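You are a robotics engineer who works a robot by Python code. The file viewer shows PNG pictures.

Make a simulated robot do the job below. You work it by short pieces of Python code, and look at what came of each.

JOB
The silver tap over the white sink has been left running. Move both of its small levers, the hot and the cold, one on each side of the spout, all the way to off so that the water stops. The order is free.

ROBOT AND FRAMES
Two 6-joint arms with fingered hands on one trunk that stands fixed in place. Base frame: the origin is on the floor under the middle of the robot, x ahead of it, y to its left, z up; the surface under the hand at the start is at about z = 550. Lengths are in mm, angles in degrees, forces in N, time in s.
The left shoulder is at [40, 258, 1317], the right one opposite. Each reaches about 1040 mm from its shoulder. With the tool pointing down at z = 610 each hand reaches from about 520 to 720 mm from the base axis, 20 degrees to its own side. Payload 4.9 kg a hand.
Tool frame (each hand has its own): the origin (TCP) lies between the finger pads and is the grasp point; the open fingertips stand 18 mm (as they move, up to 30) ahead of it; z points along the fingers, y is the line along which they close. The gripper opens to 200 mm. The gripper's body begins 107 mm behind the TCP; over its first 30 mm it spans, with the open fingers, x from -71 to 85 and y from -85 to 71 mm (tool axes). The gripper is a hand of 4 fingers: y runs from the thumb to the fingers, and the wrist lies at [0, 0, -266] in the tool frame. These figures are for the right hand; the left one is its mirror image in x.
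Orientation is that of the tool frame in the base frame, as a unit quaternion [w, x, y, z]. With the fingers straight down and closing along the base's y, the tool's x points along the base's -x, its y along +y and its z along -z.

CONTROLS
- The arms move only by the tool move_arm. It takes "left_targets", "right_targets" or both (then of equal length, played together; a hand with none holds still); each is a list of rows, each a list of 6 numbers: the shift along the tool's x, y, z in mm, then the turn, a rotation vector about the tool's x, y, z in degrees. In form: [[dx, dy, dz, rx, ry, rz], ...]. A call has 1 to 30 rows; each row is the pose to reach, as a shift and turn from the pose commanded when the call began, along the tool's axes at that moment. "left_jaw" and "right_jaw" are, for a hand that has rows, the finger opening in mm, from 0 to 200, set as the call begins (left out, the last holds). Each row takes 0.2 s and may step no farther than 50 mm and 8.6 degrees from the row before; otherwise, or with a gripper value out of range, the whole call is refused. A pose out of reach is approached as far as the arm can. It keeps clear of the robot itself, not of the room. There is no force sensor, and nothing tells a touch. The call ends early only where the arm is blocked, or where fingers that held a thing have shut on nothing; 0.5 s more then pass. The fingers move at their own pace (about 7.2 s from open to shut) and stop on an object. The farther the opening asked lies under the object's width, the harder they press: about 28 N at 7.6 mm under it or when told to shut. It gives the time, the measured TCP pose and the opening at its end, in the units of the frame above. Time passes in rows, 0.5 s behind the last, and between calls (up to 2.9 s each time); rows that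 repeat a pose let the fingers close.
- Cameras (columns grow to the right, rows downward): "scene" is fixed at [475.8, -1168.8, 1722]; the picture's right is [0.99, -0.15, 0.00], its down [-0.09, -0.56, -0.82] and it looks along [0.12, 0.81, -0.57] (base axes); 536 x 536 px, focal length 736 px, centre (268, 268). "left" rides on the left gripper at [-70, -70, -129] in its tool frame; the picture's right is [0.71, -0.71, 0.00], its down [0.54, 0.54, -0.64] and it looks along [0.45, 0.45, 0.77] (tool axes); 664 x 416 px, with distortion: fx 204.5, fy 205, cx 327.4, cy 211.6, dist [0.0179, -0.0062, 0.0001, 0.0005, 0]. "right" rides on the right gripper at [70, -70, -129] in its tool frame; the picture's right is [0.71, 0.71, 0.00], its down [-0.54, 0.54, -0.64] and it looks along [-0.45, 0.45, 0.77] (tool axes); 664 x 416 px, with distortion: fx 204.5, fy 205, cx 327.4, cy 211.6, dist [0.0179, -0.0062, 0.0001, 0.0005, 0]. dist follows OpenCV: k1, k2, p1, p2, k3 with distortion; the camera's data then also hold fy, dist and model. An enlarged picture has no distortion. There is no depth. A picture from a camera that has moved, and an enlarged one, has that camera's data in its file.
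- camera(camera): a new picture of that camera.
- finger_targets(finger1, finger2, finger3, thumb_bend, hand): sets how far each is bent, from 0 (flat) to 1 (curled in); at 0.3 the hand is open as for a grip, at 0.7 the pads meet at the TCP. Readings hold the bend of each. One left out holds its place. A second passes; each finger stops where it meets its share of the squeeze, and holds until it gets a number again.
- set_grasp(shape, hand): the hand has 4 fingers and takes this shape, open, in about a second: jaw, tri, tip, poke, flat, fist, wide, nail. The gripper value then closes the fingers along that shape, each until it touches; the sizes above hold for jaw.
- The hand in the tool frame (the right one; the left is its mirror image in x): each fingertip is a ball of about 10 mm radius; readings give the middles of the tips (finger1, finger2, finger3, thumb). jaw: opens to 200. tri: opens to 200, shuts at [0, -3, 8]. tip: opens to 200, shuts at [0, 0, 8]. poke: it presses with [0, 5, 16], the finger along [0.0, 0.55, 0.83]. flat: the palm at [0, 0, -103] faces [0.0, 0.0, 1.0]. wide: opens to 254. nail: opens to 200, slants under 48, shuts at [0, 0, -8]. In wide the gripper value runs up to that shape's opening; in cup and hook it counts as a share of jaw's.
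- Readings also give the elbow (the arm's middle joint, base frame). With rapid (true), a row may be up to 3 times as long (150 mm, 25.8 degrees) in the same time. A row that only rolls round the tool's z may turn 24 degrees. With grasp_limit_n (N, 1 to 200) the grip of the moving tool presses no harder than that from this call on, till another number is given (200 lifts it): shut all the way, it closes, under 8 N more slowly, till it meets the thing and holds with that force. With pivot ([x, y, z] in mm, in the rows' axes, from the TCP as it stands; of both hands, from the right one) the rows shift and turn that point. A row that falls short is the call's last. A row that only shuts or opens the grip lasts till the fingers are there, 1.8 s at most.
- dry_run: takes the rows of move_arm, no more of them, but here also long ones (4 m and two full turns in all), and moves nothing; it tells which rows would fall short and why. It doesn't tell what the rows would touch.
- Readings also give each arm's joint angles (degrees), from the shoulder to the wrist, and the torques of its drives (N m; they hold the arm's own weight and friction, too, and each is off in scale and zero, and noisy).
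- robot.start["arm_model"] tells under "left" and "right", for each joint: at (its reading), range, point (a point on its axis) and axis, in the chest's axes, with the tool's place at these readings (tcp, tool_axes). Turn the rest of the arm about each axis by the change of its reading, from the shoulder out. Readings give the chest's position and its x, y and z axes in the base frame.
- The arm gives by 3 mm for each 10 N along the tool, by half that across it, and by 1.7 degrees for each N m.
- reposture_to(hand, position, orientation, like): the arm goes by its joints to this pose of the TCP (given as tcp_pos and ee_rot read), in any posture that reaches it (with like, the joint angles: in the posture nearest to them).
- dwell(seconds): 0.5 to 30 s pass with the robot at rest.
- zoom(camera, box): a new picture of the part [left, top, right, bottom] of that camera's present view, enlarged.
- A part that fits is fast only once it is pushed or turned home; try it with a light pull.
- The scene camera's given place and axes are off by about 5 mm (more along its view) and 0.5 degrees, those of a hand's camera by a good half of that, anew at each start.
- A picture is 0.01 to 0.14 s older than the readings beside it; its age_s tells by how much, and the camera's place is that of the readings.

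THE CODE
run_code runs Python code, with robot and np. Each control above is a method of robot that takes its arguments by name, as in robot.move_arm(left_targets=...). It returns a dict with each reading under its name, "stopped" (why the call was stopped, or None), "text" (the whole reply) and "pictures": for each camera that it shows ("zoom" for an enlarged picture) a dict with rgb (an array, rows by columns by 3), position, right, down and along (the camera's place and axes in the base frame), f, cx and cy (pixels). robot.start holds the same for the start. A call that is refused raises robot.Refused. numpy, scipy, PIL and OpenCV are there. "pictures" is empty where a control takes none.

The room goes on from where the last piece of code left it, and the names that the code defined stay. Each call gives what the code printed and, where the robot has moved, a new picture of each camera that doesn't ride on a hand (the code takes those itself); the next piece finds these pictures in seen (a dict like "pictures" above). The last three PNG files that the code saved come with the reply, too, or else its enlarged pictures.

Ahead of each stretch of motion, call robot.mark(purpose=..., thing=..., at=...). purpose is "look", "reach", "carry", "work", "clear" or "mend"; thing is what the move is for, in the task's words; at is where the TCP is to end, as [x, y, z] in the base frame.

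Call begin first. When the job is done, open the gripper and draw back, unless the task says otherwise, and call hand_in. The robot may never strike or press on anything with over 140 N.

Request:
begin()

```text
The code runs in /workdir/runs/start0.
t: 0.0
left_tcp_pos: [736.6, -34.3, 1179.0]
left_ee_rot: [0.001, 0.199, 0.98, -0.001]
left_grip_width: 199.7
left_shape: jaw
left_bend: [0.3, 0.3, 0.3, 0.3]
left_fingertips: [[-110.1, 0.2, 7.9], [0.0, 109.7, 7.9], [109.2, -0.5, 7.7], [0.2, -110.7, 7.4]]
left_joint angles: [85.6, -23.1, 0.0, 26.5, 118.7, 147.2, -150.1]
left_joint torques: [25.07, -3.84, -0.67, 13.97, 0.33, -0.14, 0.14]
left_elbow: [385.5, 113.1, 1320.0]
right_tcp_pos: [405.2, -461.7, 1202.1]
right_ee_rot: [0.0, 0.2, 0.98, 0.001]
right_grip_width: 200.2
right_shape: jaw
right_bend: [0.3, 0.3, 0.3, 0.3]
right_fingertips: [[109.5, -0.5, 7.4], [0.2, 109.1, 8.0], [-108.6, -0.5, 8.1], [-0.3, -110.8, 8.6]]
right_joint angles: [18.9, 96.7, 0.0, 119.7, -121.3, 129.4, 96.7]
right_joint torques: [12.9, 13.01, 0.75, -1.4, -0.47, 0.26, -0.15]
right_elbow: [56.6, -628.3, 1371.0]
chest position: [1.5, -0.7, 1315.9]
chest axes: [[1.0, 0.0, 0.0], [0.0, 1.0, 0.0], [0.0, 0.0, 1.0]]
at 0 s; pictures: scene
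```

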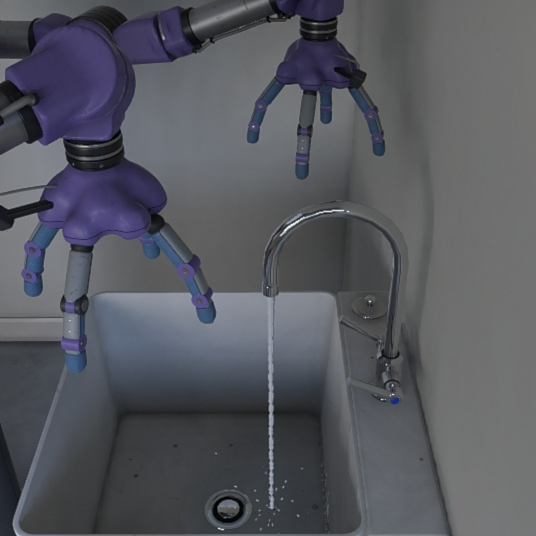

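```python
from PIL import Image
import json
print(robot.start.keys())
print(robot.start['arm_model'])
z=robot.zoom(camera='scene',box=[320,290,440,420])
P={}
P['z0']=z['pictures']['zoom']
print({k:v for k,v in P['z0'].items() if k!='rgb'}, P['z0']['rgb'].shape)
Image.fromarray(P['z0']['rgb']).save('z0.png')
for c in ['left','right']:
    r=robot.camera(camera=c)
    P[c+'0']=r['pictures'][c]
    print({k:v for k,v in P[c+'0'].items() if k!='rgb'})
    Image.fromarray(P[c+'0']['rgb']).resize((1328,832),Image.LANCZOS).save(c+'0.png')
```

```text
dict_keys(['stopped', 'text', 't', 'left_tcp_pos', 'left_ee_rot', 'left_grip_width', 'left_shape', 'left_bend', 'left_fingertips', 'left_joint angles', 'left_joint torques', 'left_elbow', 'right_tcp_pos', 'right_ee_rot', 'right_grip_width', 'right_shape', 'right_bend', 'right_fingertips', 'right_joint angles', 'right_joint torques', 'right_elbow', 'chest position', 'chest axes', 'pictures', 'arm_model'])
{'left': {'at': [85.61, -23.12, 0.0, 26.51, 118.7, 147.23, -150.08], 'range': [[-66.0, 170.0], [-23.0, 147.0], [0.0, 0.0], [2.0, 144.0], [-164.0, 164.0], [-164.0, 164.0], [-172.0, 172.0]], 'point': [[40.0, 181.6, 0.0], [40.0, 258.1, 0.0], [142.7, 214.1, -7.9], [384.7, 111.6, 6.4], [504.7, 61.1, 24.8], [735.9, -33.9, 128.2], [736.0, -34.1, 73.2]], 'axis': [[0.0, -1.0, 0.0], [0.0765, 0.0, 0.9971], [0.0, 0.0, 0.0], [-0.3915, -0.9197, 0.03], [-0.8547, 0.3513, -0.3821], [-0.5236, 0.6913, 0.4979], [-0.0011, 0.0024, 1.0]], 'slides': [False, False, False, False, False, False, False], 'tcp': [736.2, -34.6, -137.5], 'tool_axes': [[-0.9211, 0.3894, -0.002], [0.3894, 0.9211, -0.0018], [0.0011, -0.0024, -1.0]]}, 'right': {'at': [18.86, 96.74, 0.0, 119.67, -121.32, 129.38, 96.74], 'range': [[-66.0, 170.0], [-23.0, 147.0], [0.0, 0.0], [2.0, 144.0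], [-164.0, 164.0], [-164.0, 164.0], [-172.0, 172.0]], 'point': [[40.0, -181.7, 0.0], [40.0, -258.1, 0.0], [35.8, -369.3, 12.4], [56.8, -628.7, 52.1], [178.2, -594.4, 89.2], [405.7, -461.4, 150.3], [405.7, -461.4, 95.3]], 'axis': [[0.0, -1.0, 0.0], [-0.9463, 0.0, -0.3233], [0.0, 0.0, 0.0], [-0.321, 0.1174, 0.9398], [0.841, 0.4916, 0.2259], [0.2431, 0.8313, -0.4999], [0.0001, 0.0003, -1.0]], 'slides': [False, False, False, False, False, False, False], 'tcp': [405.7, -461.3, -115.4], 'tool_axes': [[-0.9203, 0.3913, 0.0], [0.3913, 0.9203, 0.0004], [0.0001, 0.0003, -1.0]]}}
{'position': array([  475.8, -1168.8,  1722. ]), 'right': array([ 0.9884, -0.1516,  0.    ]), 'down': array([-0.086 , -0.5608, -0.8235]), 'along': array([ 0.1249,  0.814 , -0.5673]), 'f': 3035.9, 'cx': -193.8, 'cy': -90.7, 'age_s': 0.102} (536, 536, 3)
{'position': array([ 773.3, -125.9, 1307.8]), 'right': array([-0.9264, -0.3765, -0.    ]), 'down': array([-0.2891,  0.7113,  0.6407]), 'along': array([-0.2412,  0.5936, -0.7678]), 'f': 204.5, 'cx': 327.4, 'cy': 211.6, 'fy': 205.0, 'dist': array([ 0.0179, -0.0062,  0.0001,  0.0005,  0.    ]), 'model': 'radial', 'age_s': 0.023}
{'position': array([ 314.5, -499.9, 1329.9]), 'right': array([-0.3742,  0.9273,  0.    ]), 'down': array([0.7095, 0.2864, 0.6438]), 'along': array([ 0.5971,  0.2409, -0.7652]), 'f': 204.5, 'cx': 327.4, 'cy': 211.6, 'fy': 205.0, 'dist': array([ 0.0179, -0.0062,  0.0001,  0.0005,  0.    ]), 'model': 'radial', 'age_s': 0.035}
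at 0 s; pictures: z0.png, left0.png, right0.png
```

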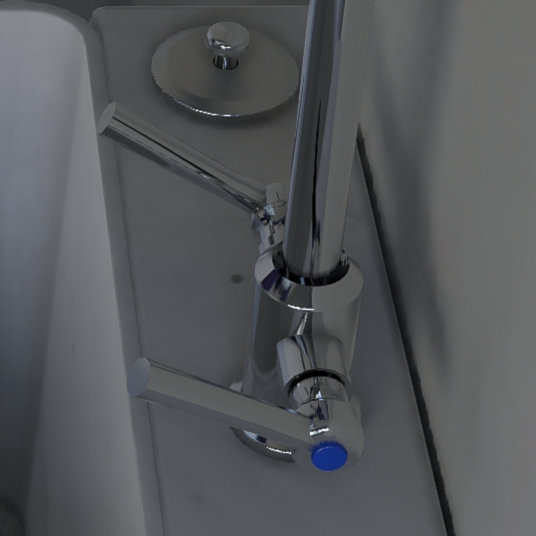

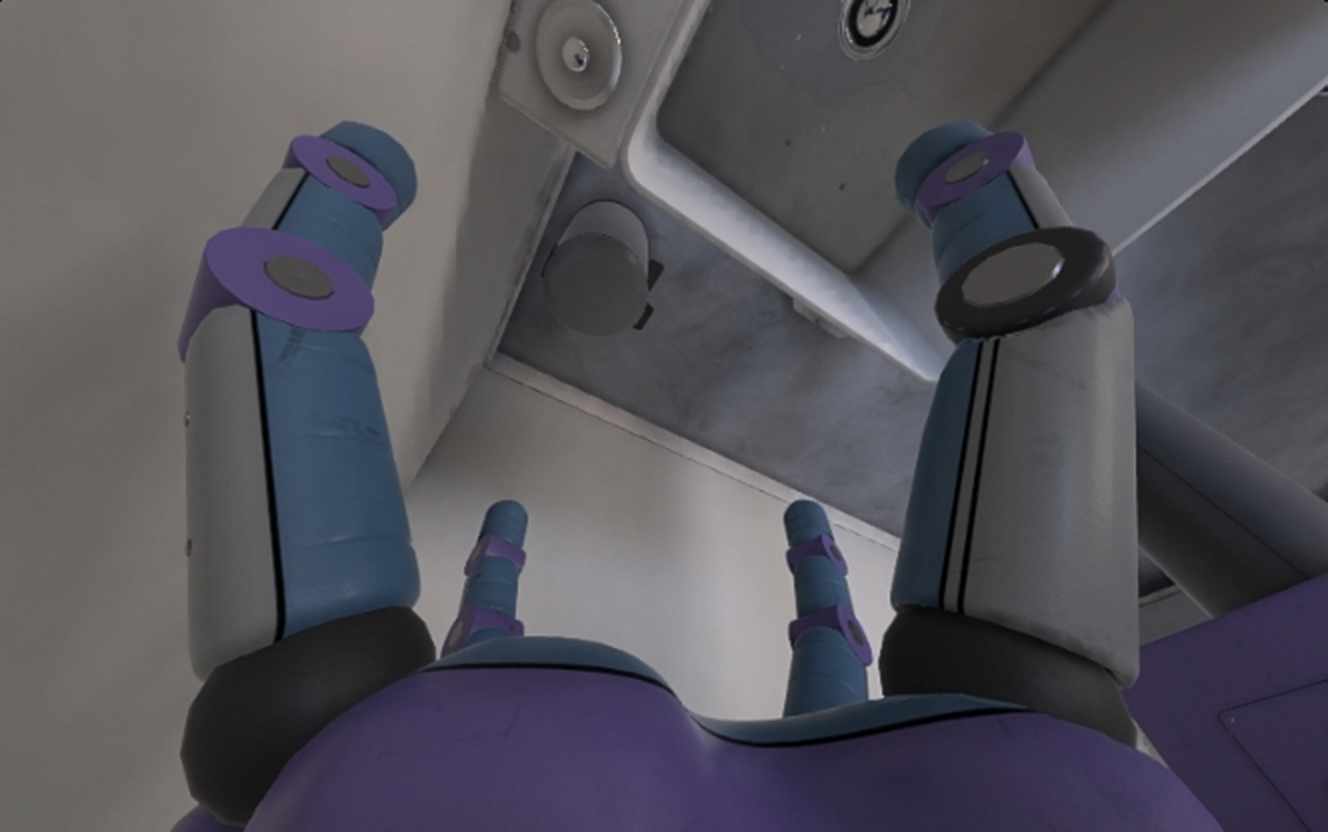

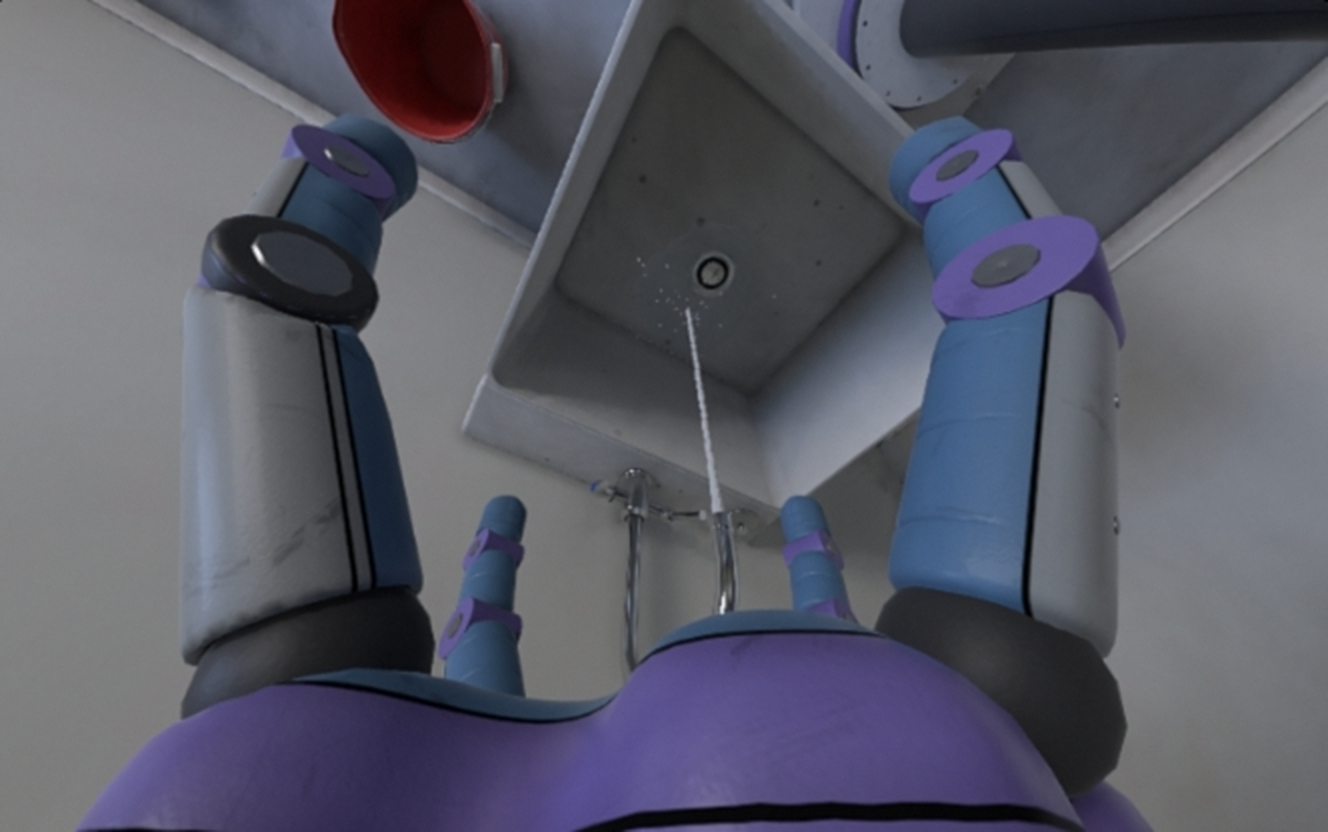

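```python
def zoom(cam,box,name,gain=1.0):
    z=robot.zoom(camera=cam,box=box)['pictures']['zoom']
    P[name]=z
    print(name,{k:v for k,v in z.items() if k!='rgb'}, z['rgb'].shape)
    im=np.clip(z['rgb'].astype(float)*gain,0,255).astype(np.uint8)
    Image.fromarray(im).resize((im.shape[1]*2,im.shape[0]*2),Image.LANCZOS).save(name+'.png')
    return z
zoom('right',[285,215,385,290],'rz0',1.6)
zoom('scene',[330,305,420,415],'sz0',1.6)
zoom('scene',[240,180,450,420],'sz1',1.4)
```

```text
rz0 {'position': array([ 314.5, -499.9, 1329.9]), 'right': array([-0.3742,  0.9273,  0.    ]), 'down': array([0.7095, 0.2864, 0.6438]), 'along': array([ 0.5971,  0.2409, -0.7652]), 'f': 1137.4, 'cx': 290.0, 'cy': -19.1, 'age_s': 0.035} (415, 664, 3)
sz0 {'position': array([  475.8, -1168.8,  1722. ]), 'right': array([ 0.9884, -0.1516,  0.    ]), 'down': array([-0.086 , -0.5608, -0.8235]), 'along': array([ 0.1249,  0.814 , -0.5673]), 'f': 3587.9, 'cx': -253.4, 'cy': -180.3, 'age_s': 0.102} (536, 536, 3)
sz1 {'position': array([  475.8, -1168.8,  1722. ]), 'right': array([ 0.9884, -0.1516,  0.    ]), 'down': array([-0.086 , -0.5608, -0.8235]), 'along': array([ 0.1249,  0.814 , -0.5673]), 'f': 1644.5, 'cx': 96.0, 'cy': 196.5, 'age_s': 0.102} (536, 536, 3)
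at 0 s; pictures: rz0.png, sz0.png, sz1.png
```

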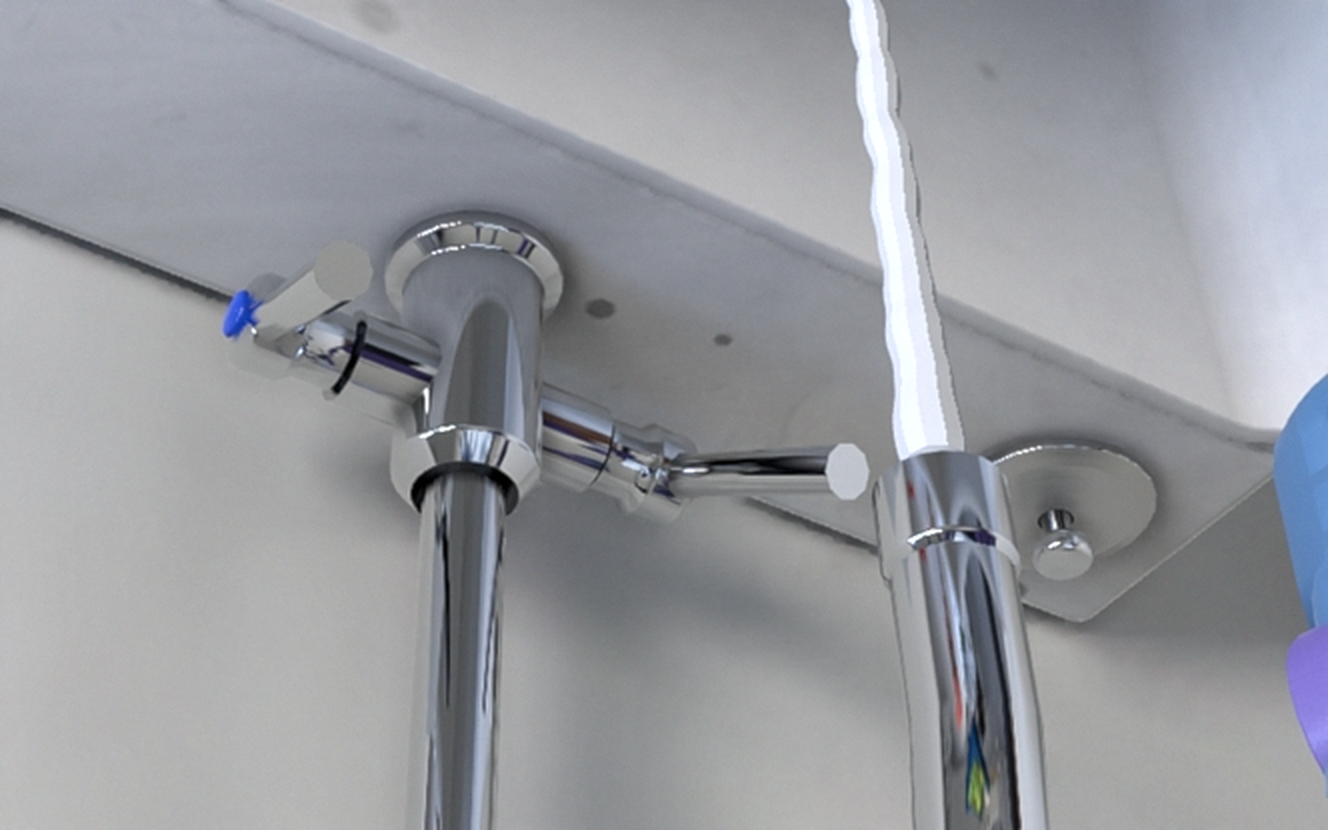

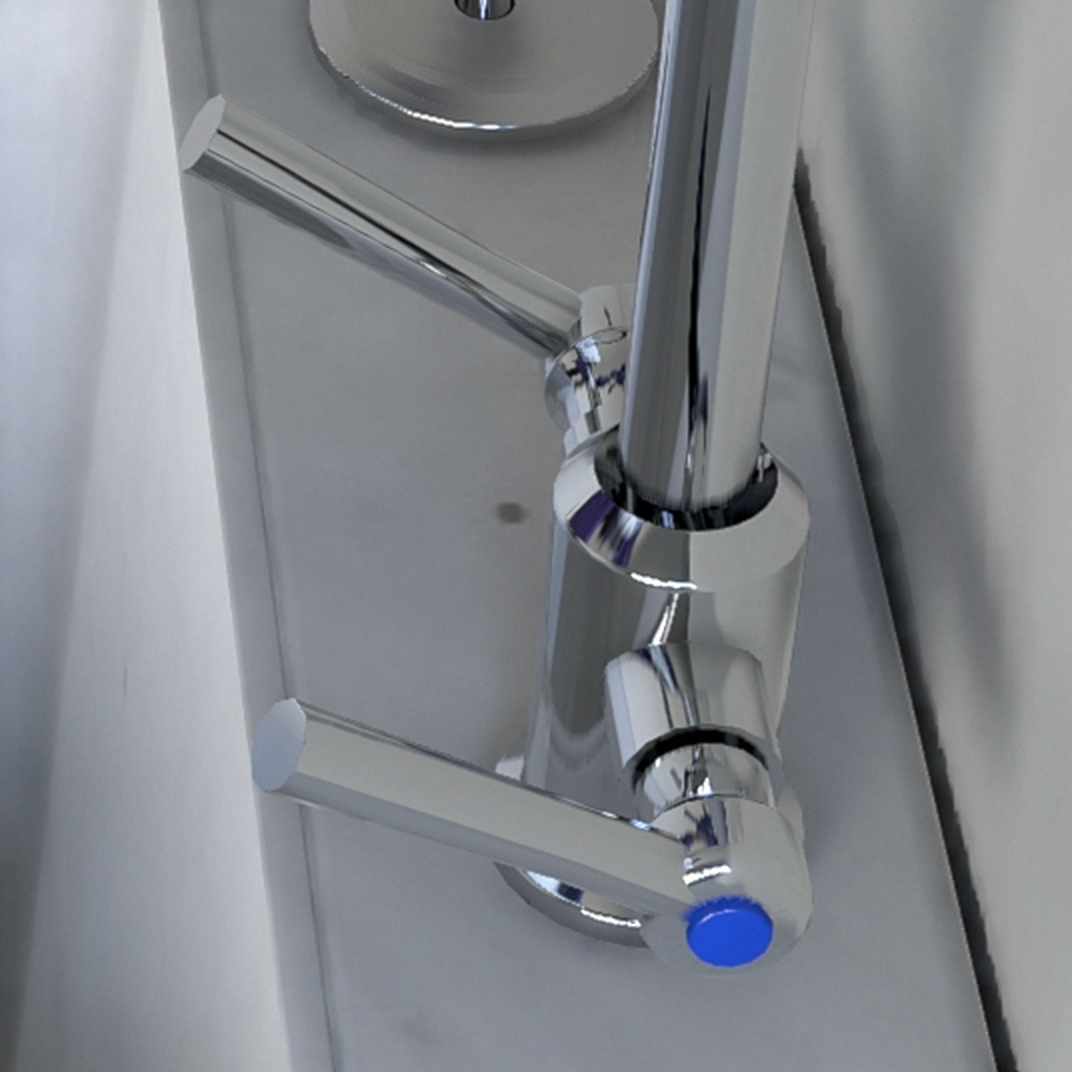

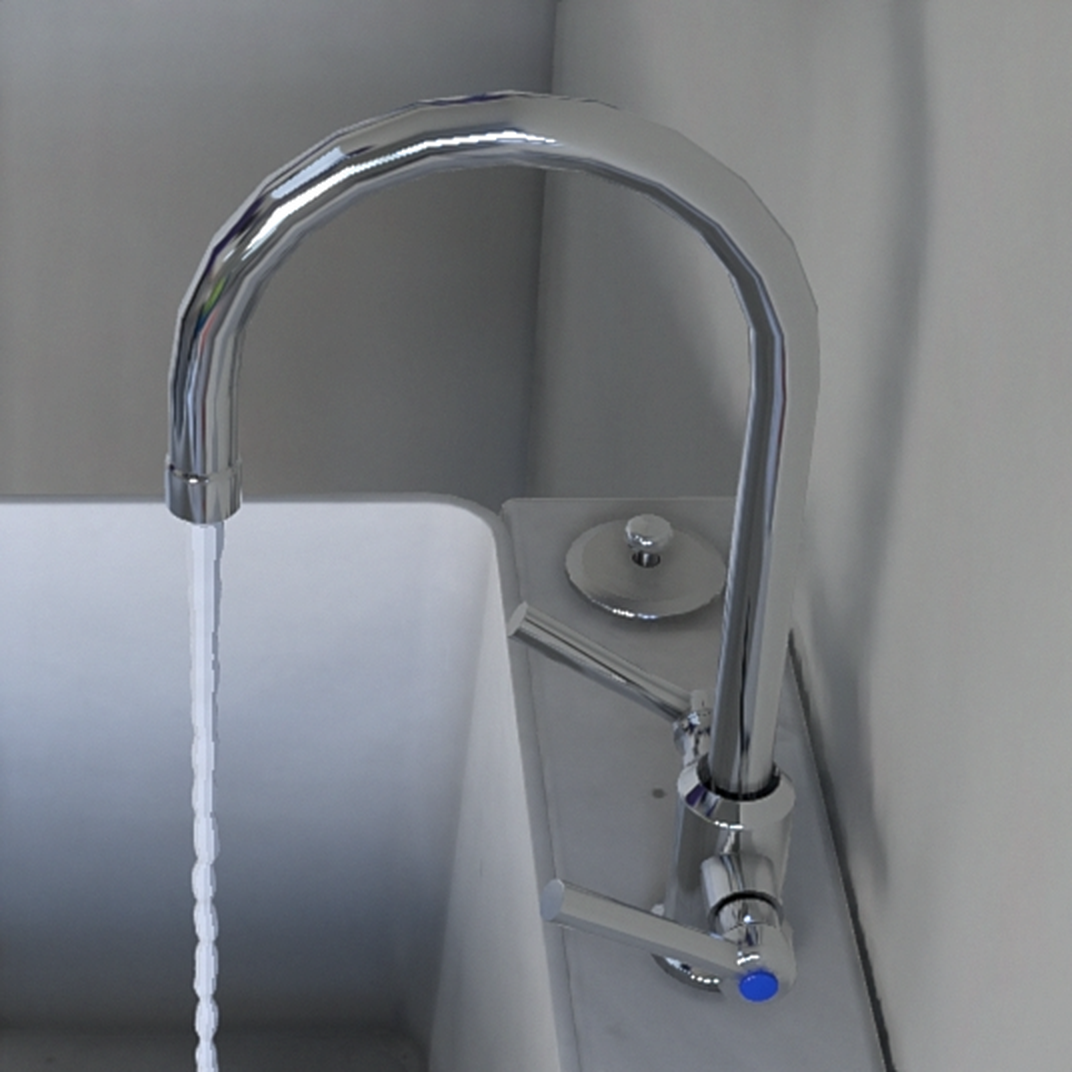

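```python
np.set_printoptions(precision=1,suppress=True)
import cv2
def ray(p,u,v,s=2):
    u=(u+0.5)/s-0.5;v=(v+0.5)/s-0.5
    if 'dist' in p:
        K=np.array([[p['f'],0,p['cx']],[0,p['fy'],p['cy']],[0,0,1]])
        x,y=cv2.undistortPoints(np.array([[[u,v]]],float),K,p['dist'])[0,0]
    else:
        x=(u-p['cx'])/p['f'];y=(v-p['cy'])/p['f']
    d=p['along']+x*p['right']+y*p['down']
    return p['position'],d/np.linalg.norm(d)
def tri(*rs):
    A=np.zeros((3,3));b=np.zeros(3)
    for o,d in rs:
        M=np.eye(3)-np.outer(d,d);A+=M;b+=M@o
    x=np.linalg.solve(A,b)
    return x,[round(float(np.linalg.norm(np.cross(x-o,d))),1) for o,d in rs]
def atz(r,z):
    o,d=r;return o+d*(z-o[2])/d[2]
def proj(p,X,s=2):
    X=np.atleast_2d(X)-p['position']
    c=np.stack([X@p['right'],X@p['down'],X@p['along']],1)
    if 'dist' in p:
        K=np.array([[p['f'],0,p['cx']],[0,p['fy'],p['cy']],[0,0,1]])
        uv=cv2.projectPoints(c,np.zeros(3),np.zeros(3),K,p['dist'])[0][:,0]
    else:
        uv=c[:,:2]/c[:,2:]*p['f']+[p['cx'],p['cy']]
    return (uv+.5)*s-.5
pts={
'cold_tip':(('rz0',343,270),('sz0',279,745)),
'hot_tip':(('rz0',847,471),('sz0',202,133)),
'blue':(('rz0',237,313),('sz0',729,936)),
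'plugknob':(('rz0',1062,558),('sz1',648,527)),
'spot':(('rz0',599,308),('sz0',511,513)),
'spout_end':(('rz0',940,480),('sz1',204,503)),
'collar':(('rz0',465,492),('sz0',688,480)),
'cold_ring':(('rz0',343,360),('sz0',702,778)),
'deck_corner':(('rz0',1228,433),('sz1',505,502)),
'cold_root':(('rz0',275,325),('sz0',690,880)),
'hot_root':(('rz0',675,477),('sz0',570,320)),
}
X={}
for k,v in pts.items():
    x,e=tri(*[ray(P[n],a,b) for n,a,b in v]);X[k]=x;print(k,x,e)
print(tri(ray(P['left0'],575,52),ray(P['rz0'],1062,558),ray(P['sz1'],648,527)))
print(tri(ray(P['left0'],575,52),ray(P['rz0'],1062,558)))
```

```text
cold_tip [ 712.4 -399.   965.9] [3.9, 3.9]
hot_tip [ 735.4 -254.1  966.9] [3.9, 3.9]
blue [ 783.9 -409.   924.7] [4.0, 4.0]
plugknob [ 824.5 -127.1  903.1] [5.3, 5.3]
spot [ 775.5 -304.   908.3] [14.1, 14.1]
spout_end [ 610.8 -306.9 1072.3] [4.1, 4.1]
collar [ 796.  -337.9  954.7] [3.8, 3.8]
cold_ring [ 789.  -377.1  927.1] [4.1, 4.1]
deck_corner [770.9 -93.5 890.1] [11.4, 11.4]
cold_root [ 780.5 -399.1  928. ] [3.6, 3.6]
hot_root [ 795.7 -274.9  934. ] [5.3, 5.3]
(array([ 831.8, -118.3,  895.7]), [2.7, 6.7, 6.1])
(array([ 836.6, -118.1,  886.3]), [1.5, 1.5])
at 0 s; pictures: none, as the robot has not moved
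```

```python
from scipy.spatial.transform import Rotation as Rot
def pose(r,h):
    q=r[h+'_ee_rot'];return np.array(r[h+'_tcp_pos'],float),Rot.from_quat([q[1],q[2],q[3],q[0]]).as_matrix()
def tips(r,h):
    p,R=pose(r,h);return p+np.array(r[h+'_fingertips'])@R.T
S=robot.start
def show(name,pts,rad=None,gain=1.4,out=None,col=(255,255,0)):
    p=P[name]
    im=np.clip(p['rgb'].astype(float)*gain,0,255).astype(np.uint8)
    im=cv2.resize(im,None,fx=2,fy=2,interpolation=cv2.INTER_CUBIC)
    for x in np.atleast_2d(pts):
        d=(x-p['position'])@p['along']
        if d<=0: continue
        uv=proj(p,x)[0]
        if np.abs(uv).max()>5000: continue
        cv2.circle(im,(int(round(uv[0])),int(round(uv[1]))),2,(255,0,0),-1)
        if rad: cv2.circle(im,(int(round(uv[0])),int(round(uv[1]))),int(round(rad*p['f']*2/d)),col,1)
    Image.fromarray(im).save((out or name)+'.png')
zoom('scene',[235,50,395,190],'sl');show('sl',tips(S,'left'),10)
zoom('scene',[10,190,230,390],'sr');show('sr',tips(S,'right'),10)
show('right0',tips(S,'right'),10)
print(proj(P['sl'],tips(S,'left')),proj(P['sr'],tips(S,'right')),proj(P['right0'],tips(S,'right')),proj(P['left0'],tips(S,'left')))
```

```text
sl {'position': array([  475.8, -1168.8,  1722. ]), 'right': array([ 1. , -0.2,  0. ]), 'down': array([-0.1, -0.6, -0.8]), 'along': array([ 0.1,  0.8, -0.6]), 'f': 2466.7, 'cx': 110.5, 'cy': 763.8, 'age_s': 0.102} (536, 536, 3)
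sr {'position': array([  475.8, -1168.8,  1722. ]), 'right': array([ 1. , -0.2,  0. ]), 'down': array([-0.1, -0.6, -0.8]), 'along': array([ 0.1,  0.8, -0.6]), 'f': 1794.0, 'cx': 628.6, 'cy': 214.4, 'age_s': 0.102} (536, 536, 3)
[[983.8 776.2]
 [631.7 563.5]
 [144.4 687.3]
 [465.6 923.1]] [[113.3 544.9]
 [692.6 369.4]
 [952.  684.1]
 [316.5 917.4]] [[934.  171. ]
 [804.4 512.9]
 [512.  511.4]
 [385.  168.5]] [[381.4 173.5]
 [508.3 513.4]
 [800.5 513. ]
 [929.7 172.5]]
at 0 s; pictures: sl.png, sr.png, right0.png
```

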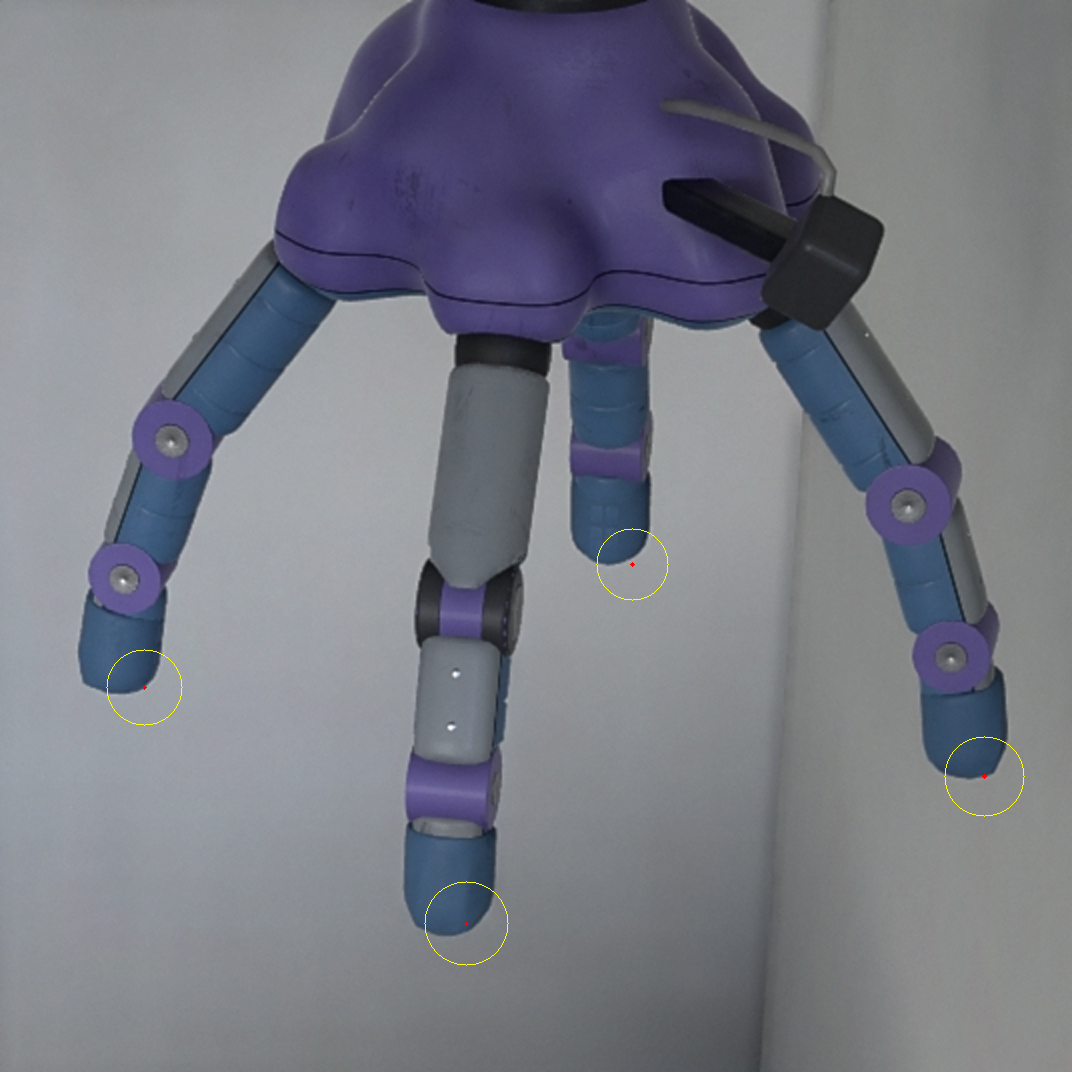

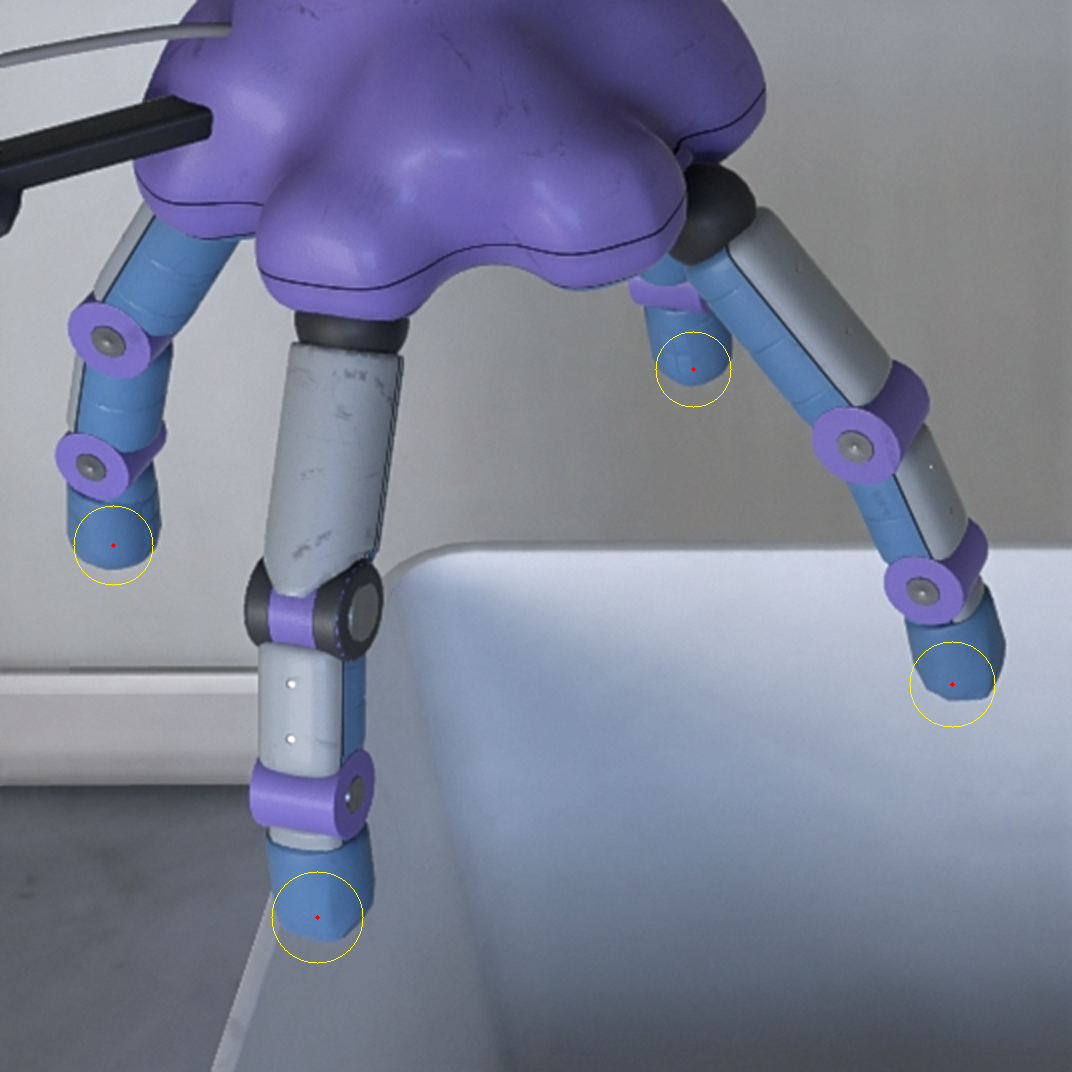

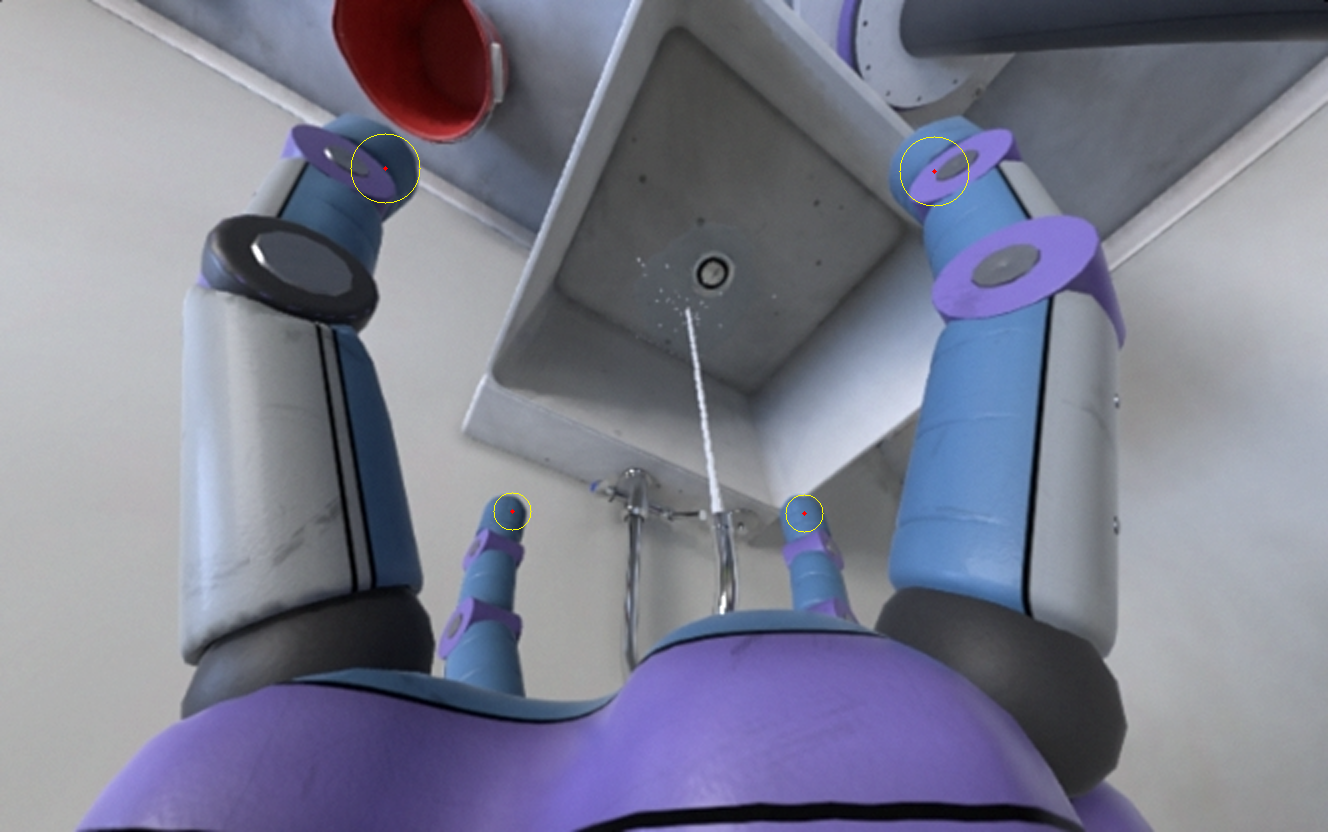

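```python
def zoom(cam,box,name,gain=1.4):
    z=robot.zoom(camera=cam,box=[int(b) for b in box])['pictures']['zoom']
    P[name]=z;z['cam']=cam
    im=np.clip(z['rgb'].astype(float)*gain,0,255).astype(np.uint8)
    Image.fromarray(im).resize((im.shape[1]*2,im.shape[0]*2),Image.LANCZOS).save(name+'.png')
    return z
for n in P: P[n]['cam']='left' if n.startswith('l') else 'right' if n.startswith('r') else 'scene'
zoom('left',[235,0,475,150],'lz0')
zoom('right',[220,70,470,280],'rz1')
zoom('scene',[90,280,460,536],'sz2')
```

```text
at 0 s; pictures: lz0.png, rz1.png, sz2.png
```

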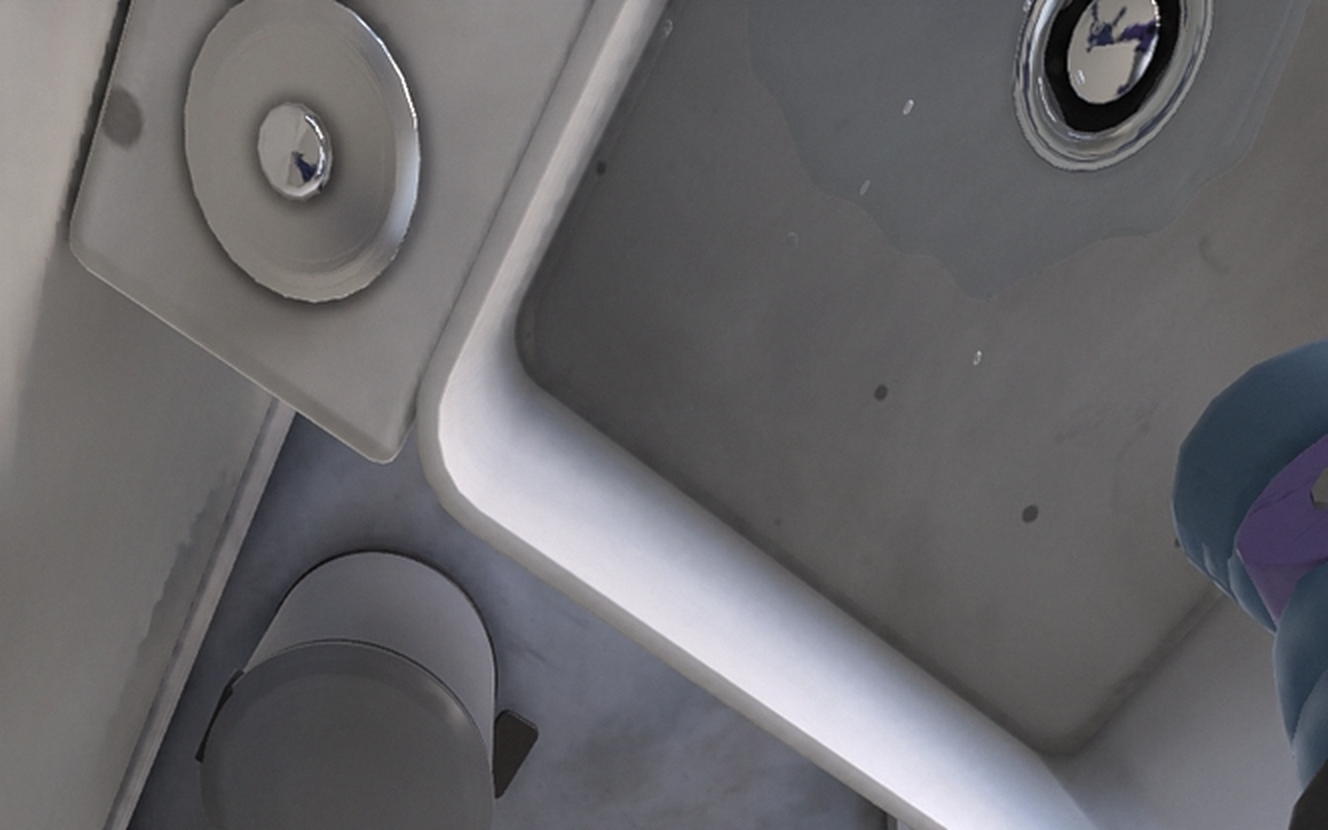

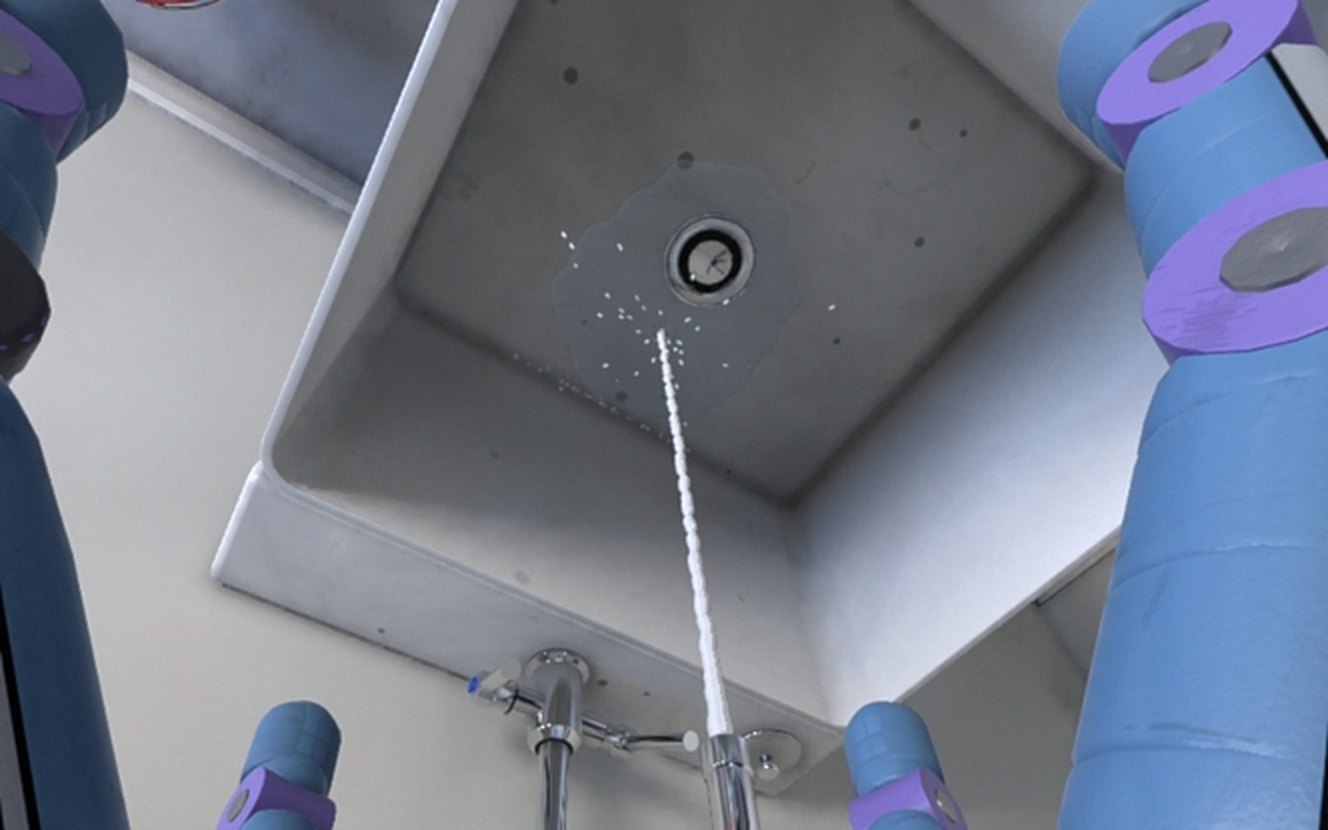

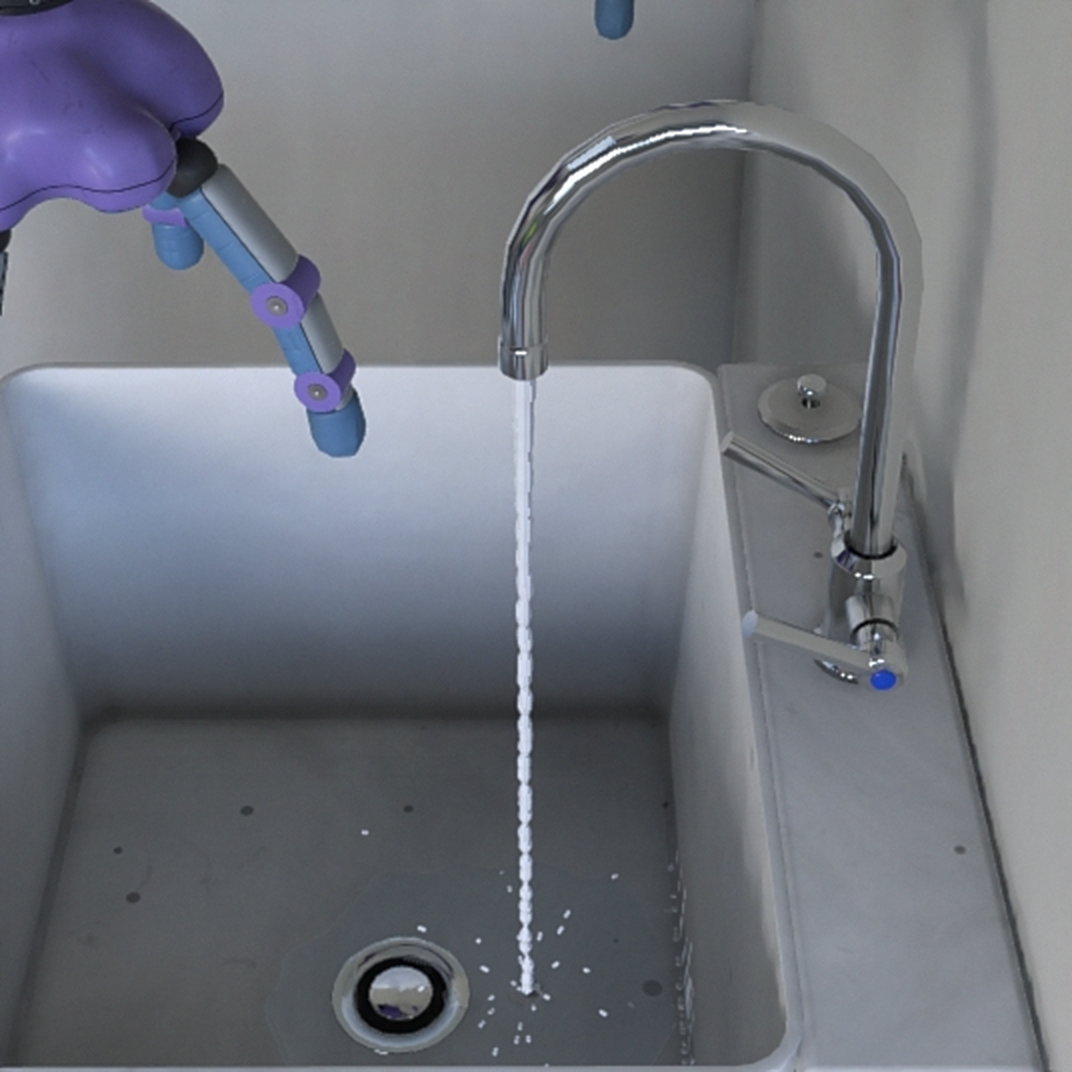

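```python
from scipy.optimize import least_squares
obs={
'cold_tip':[('rz0',343,270,2),('sz0',279,745,3)],
'hot_tip':[('rz0',847,471,2),('sz0',202,133,3)],
'blue':[('rz0',236,313,2),('sz0',729,936,3)],
'plugknob':[('rz0',1062,558,4),('sz1',648,527,4),('lz0',294,151,4)],
'spotA':[('rz0',723,340,1.5),('sz0',511,513,2)],
'spotB':[('rz1',381,631,1),('sz2',960,850,1)],
's1':[('rz1',837,341,1),('sz2',408,809,1),('lz0',881,393,1.5)],
's2':[('rz1',919,242,1),('sz2',247,811,1),('lz0',1030,514,1.5)],
's3':[('rz1',963,133,1),('sz2',118,850,1)],
's4':[('rz1',914,124,1),('sz2',133,898,1)],
's5':[('rz1',729,471,1),('sz2',665,805,1),('lz0',601,168,1.5)],
's6':[('rz1',621,397,1),('sz2',652,988,1)],
'drain':[('rz1',711,261,2),('sz2',401,994,3),('lz0',1113,43,5)],
'spout_end':[('rz0',940,490,15),('sz1',204,498,6)],
'collar':[('rz0',465,495,8),('sz0',686,475,8)],
'cold_ring':[('rz0',343,360,8),('sz0',702,778,8)],
}
known=[]
tl,tr=tips(S,'left'),tips(S,'right')
for n,T,uv,sg in [('sl',tl,[(967,739),(611,528),(122,655),(447,894)],5),('sr',tr,[(114,530),(690,348),(955,660),(319,896)],5),
   ('right0',tr,[(927,168),(802,513),(507,513),(383,170)],4),('left0',tl,[(382,176),(509,518),(802,518),(931,174)],4)]:
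    for x,(u,v) in zip(T,uv): known.append((n,x,u,v,sg))
cams=['scene','left','right']
def corr(p,c):
    R=np.stack([p['right'],p['down'],p['along']],1)
    R2=R@Rot.from_rotvec(np.radians(c[3:])).as_matrix()
    q=dict(p);q['position']=p['position']+R@c[:3];q['right'],q['down'],q['along']=R2.T
    return q
def BA():
    global C,X
    keys=list(obs)
    x0=np.concatenate([np.zeros(18)]+[tri(*[ray(P[n],a,b) for n,a,b,_ in obs[k]])[0] for k in keys])
    sig=np.array([5,5,8,.5,.5,.5]+[2,2,3,.3,.3,.3]*2)
    def f(x):
        C={c:x[6*i:6*i+6] for i,c in enumerate(cams)}
        Q={n:corr(P[n],C[P[n]['cam']]) for n in P}
        r=[x[:18]/sig]
        for i,k in enumerate(keys):
            for n,u,v,s in obs[k]: r.append((proj(Q[n],x[18+3*i:21+3*i])[0]-[u,v])/s)
        for n,xx,u,v,s in known: r.append((proj(Q[n],xx)[0]-[u,v])/s)
        return np.concatenate(r)
    s=least_squares(f,x0)
    C={c:s.x[6*i:6*i+6] for i,c in enumerate(cams)}
    cov=np.linalg.inv(s.jac.T@s.jac);sd=np.sqrt(np.diag(cov))
    X={k:s.x[18+3*i:21+3*i] for i,k in enumerate(keys)}
    print('rms',np.sqrt(np.mean(s.fun**2)),'max',np.abs(s.fun).max())
    for c in C: print(c,np.round(C[c],2).tolist())
    for i,k in enumerate(keys): print(k,X[k],sd[18+3*i:21+3*i])
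BA()
def Q(n): return corr(P[n],C[P[n]['cam']])
zd=(X['spotA'][2]+X['spotB'][2])/2
for n,u,v in [('sz2',1040,1065),('sz2',905,460),('rz1',220,582),('rz0',0,212),('rz0',870,548),('lz0',72,240),('lz0',388,460),('rz1',262,465),('sz2',20,370),('sz2',10,1068)]:
    print(n,u,v,atz(ray(Q(n),u,v),zd))
```

```text
rms 0.3412971427083949 max 0.9381746621226739
scene [-2.2, -0.05, -5.52, -0.39, 0.24, 0.42]
left [-0.34, -0.86, 0.71, 0.15, 0.03, 0.14]
right [1.08, 0.21, 0.17, 0.11, 0.08, 0.01]
cold_tip [ 716.9 -397.5  955.6] [1.2 1.1 1.6]
hot_tip [ 741.1 -249.8  955.6] [1.2 1.6 1.8]
blue [ 789.3 -408.1  913.6] [1.4 1.2 1.9]
plugknob [ 834.4 -117.5  886.8] [1.4 1.5 2.2]
spotA [ 801.8 -253.3  863.4] [1.3 1.6 2.1]
spotB [ 811.3 -483.8  864.3] [1.6 1.3 2.2]
s1 [ 557.5 -134.7  552.9] [1.7 2.4 3.9]
s2 [ 443.9 -117.6  552.6] [1.7 2.6 4. ]
s3 [ 352.6 -139.3  553.4] [1.7 3.5 5.3]
s4 [ 362.6 -182.9  553.1] [1.7 3.1 4.9]
s5 [ 739.3 -161.5  553.3] [1.8 2.3 3.8]
s6 [ 696.8 -314.1  555.8] [1.9 2.2 4. ]
drain [ 533.6 -291.9  554.9] [2.  2.3 4.5]
spout_end [ 614.3 -303.9 1066.6] [2.4 4.1 3.7]
collar [ 801.4 -335.8  944.8] [2.2 2.9 3.2]
cold_ring [ 794.7 -375.3  915.6] [2.2 2.7 3.3]
sz2 1040 1065 [ 806.7 -611.3  863.8]
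sz2 905 460 [ 880.2 -175.5  863.8]
rz1 220 582 [ 804.9 -609.6  863.8]
rz0 0 212 [ 829.1 -474.3  863.8]
rz0 870 548 [ 881.  -162.5  863.8]
lz0 72 240 [894.6 -72.2 863.8]
lz0 388 460 [788.7 -53.6 863.8]
rz1 262 465 [ 683.8 -593.8  863.8]
sz2 20 370 [322.9  13.4 863.8]
sz2 10 1068 [ 334.1 -535.5  863.8]
at 0 s; pictures: none, as the robot has not moved
```

```python
ang=np.radians(9.4)
bv=np.array([np.cos(ang),-np.sin(ang),0]);av=np.array([np.sin(ang),np.cos(ang),0]);zv=np.array([0,0,1.])
T=np.stack([bv,av,zv],1);O=np.array([801.3,-335.7,914.])
def toT(x): return (np.asarray(x)-O)@T
def frT(x): return O+np.asarray(x)@T.T
for k in X: print(k,toT(X[k]))
chest=np.array(S['chest position'])
AM=S['arm_model']
def fk(h,q):
    m=AM[h];R=np.eye(3);t=np.zeros(3);pts=[]
    for i in range(7):
        p=np.array(m['point'][i]);pts.append(R@p+t+chest)
        if i==2: continue
        ax=np.array(m['axis'][i]);ax/=np.linalg.norm(ax)
        Ri=Rot.from_rotvec(ax*np.radians(q[i]-m['at'][i])).as_matrix()
        t=t+R@(p-Ri@p);R=R@Ri
    Rt=Rot.from_matrix(np.array(m['tool_axes']).T).as_matrix()
    return R@np.array(m['tcp'])+t+chest,R@Rt,np.array(pts)
idx=[0,1,3,4,5,6]
def ik(h,p,R,q0):
    rg=np.array(AM[h]['range'])[idx]
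    def f(x):
        q=np.zeros(7);q[idx]=x
        pp,RR,_=fk(h,q)
        return np.r_[pp-p,200*Rot.from_matrix(RR.T@R).as_rotvec()]
    x0=np.clip(np.array(q0)[idx],rg[:,0]+.01,rg[:,1]-.01)
    s=least_squares(f,x0,bounds=(rg[:,0],rg[:,1]))
    q=np.zeros(7);q[idx]=s.x
    return q,np.linalg.norm(s.fun)
def frame(z,y):
    z=T@np.array(z,float);z/=np.linalg.norm(z);y=T@np.array(y,float);y-=z*(y@z);y/=np.linalg.norm(y)
    return np.stack([np.cross(y,z),y,z],1)
def lever(s,th,r):
    th=np.radians(th);return np.array([-r*np.sin(th),s*(61+14*r/84.),r*np.cos(th)])
def ball(s,th,r=68,gap=0,inn=0):
    t=np.array([np.cos(np.radians(th)),0,np.sin(np.radians(th))])
    return lever(s,th,r)-t*(16.5+gap)-np.array([0,s*inn,0])
for h,s in [('right',-1),('left',1)]:
  for z in [(.55,.45,-.7),(.65,.45,-.6),(.75,.4,-.5),(.5,.65,-.55),(.6,.65,-.45),(.5,.75,-.4)]:
    R=frame((z[0],-s*z[1],z[2]),(0,-s*.5,.85))
    out=[]
    for th in [60,0]:
        p=frT(ball(s,th))-R@[0,0,8]
        q,e=ik(h,p,R,S[h+'_joint angles']);out+=[q,round(e,1)]
    print(h,z,np.round(T.T@R@[0,.55,.83],2).tolist(),*out)
```

```text
cold_tip [-73.2 -74.8  41.6]
hot_tip [-73.4  74.9  41.6]
blue [ -0.  -73.3  -0.4]
plugknob [ -3.  220.6 -27.2]
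spotA [-12.9  81.3 -50.6]
spotB [  34.  -144.5  -49.7]
s1 [-273.3  158.5 -361.1]
s2 [-388.3  156.8 -361.4]
s3 [-474.7  120.4 -360.6]
s4 [-457.8   79.  -360.9]
s5 [ -89.6  161.7 -360.7]
s6 [-106.6    4.2 -358.2]
drain [-271.3   -0.5 -359.1]
spout_end [-189.7    0.8  152.6]
collar [ 0.1 -0.1 30.8]
cold_ring [ -0.  -40.2   1.6]
right (0.55, 0.45, -0.7) [0.58, 0.78, -0.23] [  17.8   34.8    0.    89.3 -145.2   80.   100.7] 0.0 [  29.4   31.3    0.    81.  -151.3   87.4   95.7] 0.0
right (0.65, 0.45, -0.6) [0.65, 0.74, -0.11] [  11.5   36.7    0.    93.  -138.    65.2  108.5] 0.0 [  22.9   33.3    0.    85.9 -143.2   73.4  104.1] 0.0
right (0.75, 0.4, -0.5) [0.73, 0.68, 0.0] [   5.7   36.5    0.    96.9 -138.3   51.2  118.4] 0.0 [  16.6   33.6    0.    91.  -142.    59.6  114.2] 0.0
right (0.5, 0.65, -0.55) [0.46, 0.88, -0.03] [  18.3   37.6    0.    79.3 -120.5   75.6   84. ] 0.0 [  30.1   34.3    0.    71.  -128.2   83.1   81.4] 0.0
right (0.6, 0.65, -0.45) [0.52, 0.84, 0.08] [  12.3   38.8    0.    82.5 -109.6   62.1   85.7] 0.0 [  23.6   35.9    0.    75.6 -117.3   69.8   85.1] 0.0
right (0.5, 0.75, -0.4) [0.41, 0.9, 0.15] [  18.    37.6    0.    72.4 -104.5   73.6   71.4] 0.0 [  29.6   34.9    0.    64.6 -112.6   80.1   71.1] 0.0
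left (0.55, 0.45, -0.7) [0.58, -0.78, -0.23] [ 71.7 -23.    0.    2.   54.6 -57.6 -64.9] 73.9 [ 75.7 -23.    0.    2.   53.6 -55.4 -62.9] 59.5
left (0.65, 0.45, -0.6) [0.65, -0.74, -0.11] [ 69.5 -23.    0.    2.   58.8 -50.6 -72.6] 85.0 [ 73.8 -23.    0.    2.   57.1 -48.9 -69.5] 67.1
left (0.75, 0.4, -0.5) [0.73, -0.68, 0.0] [ 66.3 -23.    0.    2.   67.6 -41.4 -87. ] 101.8 [ 71.3 -23.    0.    2.   63.3 -40.9 -80. ] 83.1
left (0.5, 0.65, -0.55) [0.46, -0.88, -0.03] [ 69.3 -23.    0.    2.   65.  -55.4 -78.3] 46.7 [ 73.5 -23.    0.    2.   63.7 -53.  -75.5] 25.2
left (0.6, 0.65, -0.45) [0.52, -0.84, 0.08] [ 66.4 -23.    0.    2.   73.6 -48.4 -91. ] 59.8 [ 71.  -23.    0.    2.   70.9 -46.7 -86. ] 37.1
left (0.5, 0.75, -0.4) [0.41, -0.9, 0.15] [ 65.5 -21.2   0.    2.   83.  -55.7 -96. ] 39.9 [ 70.4 -22.1   0.    2.   78.  -51.5 -90. ] 17.8
at 0 s; pictures: none, as the robot has not moved
```

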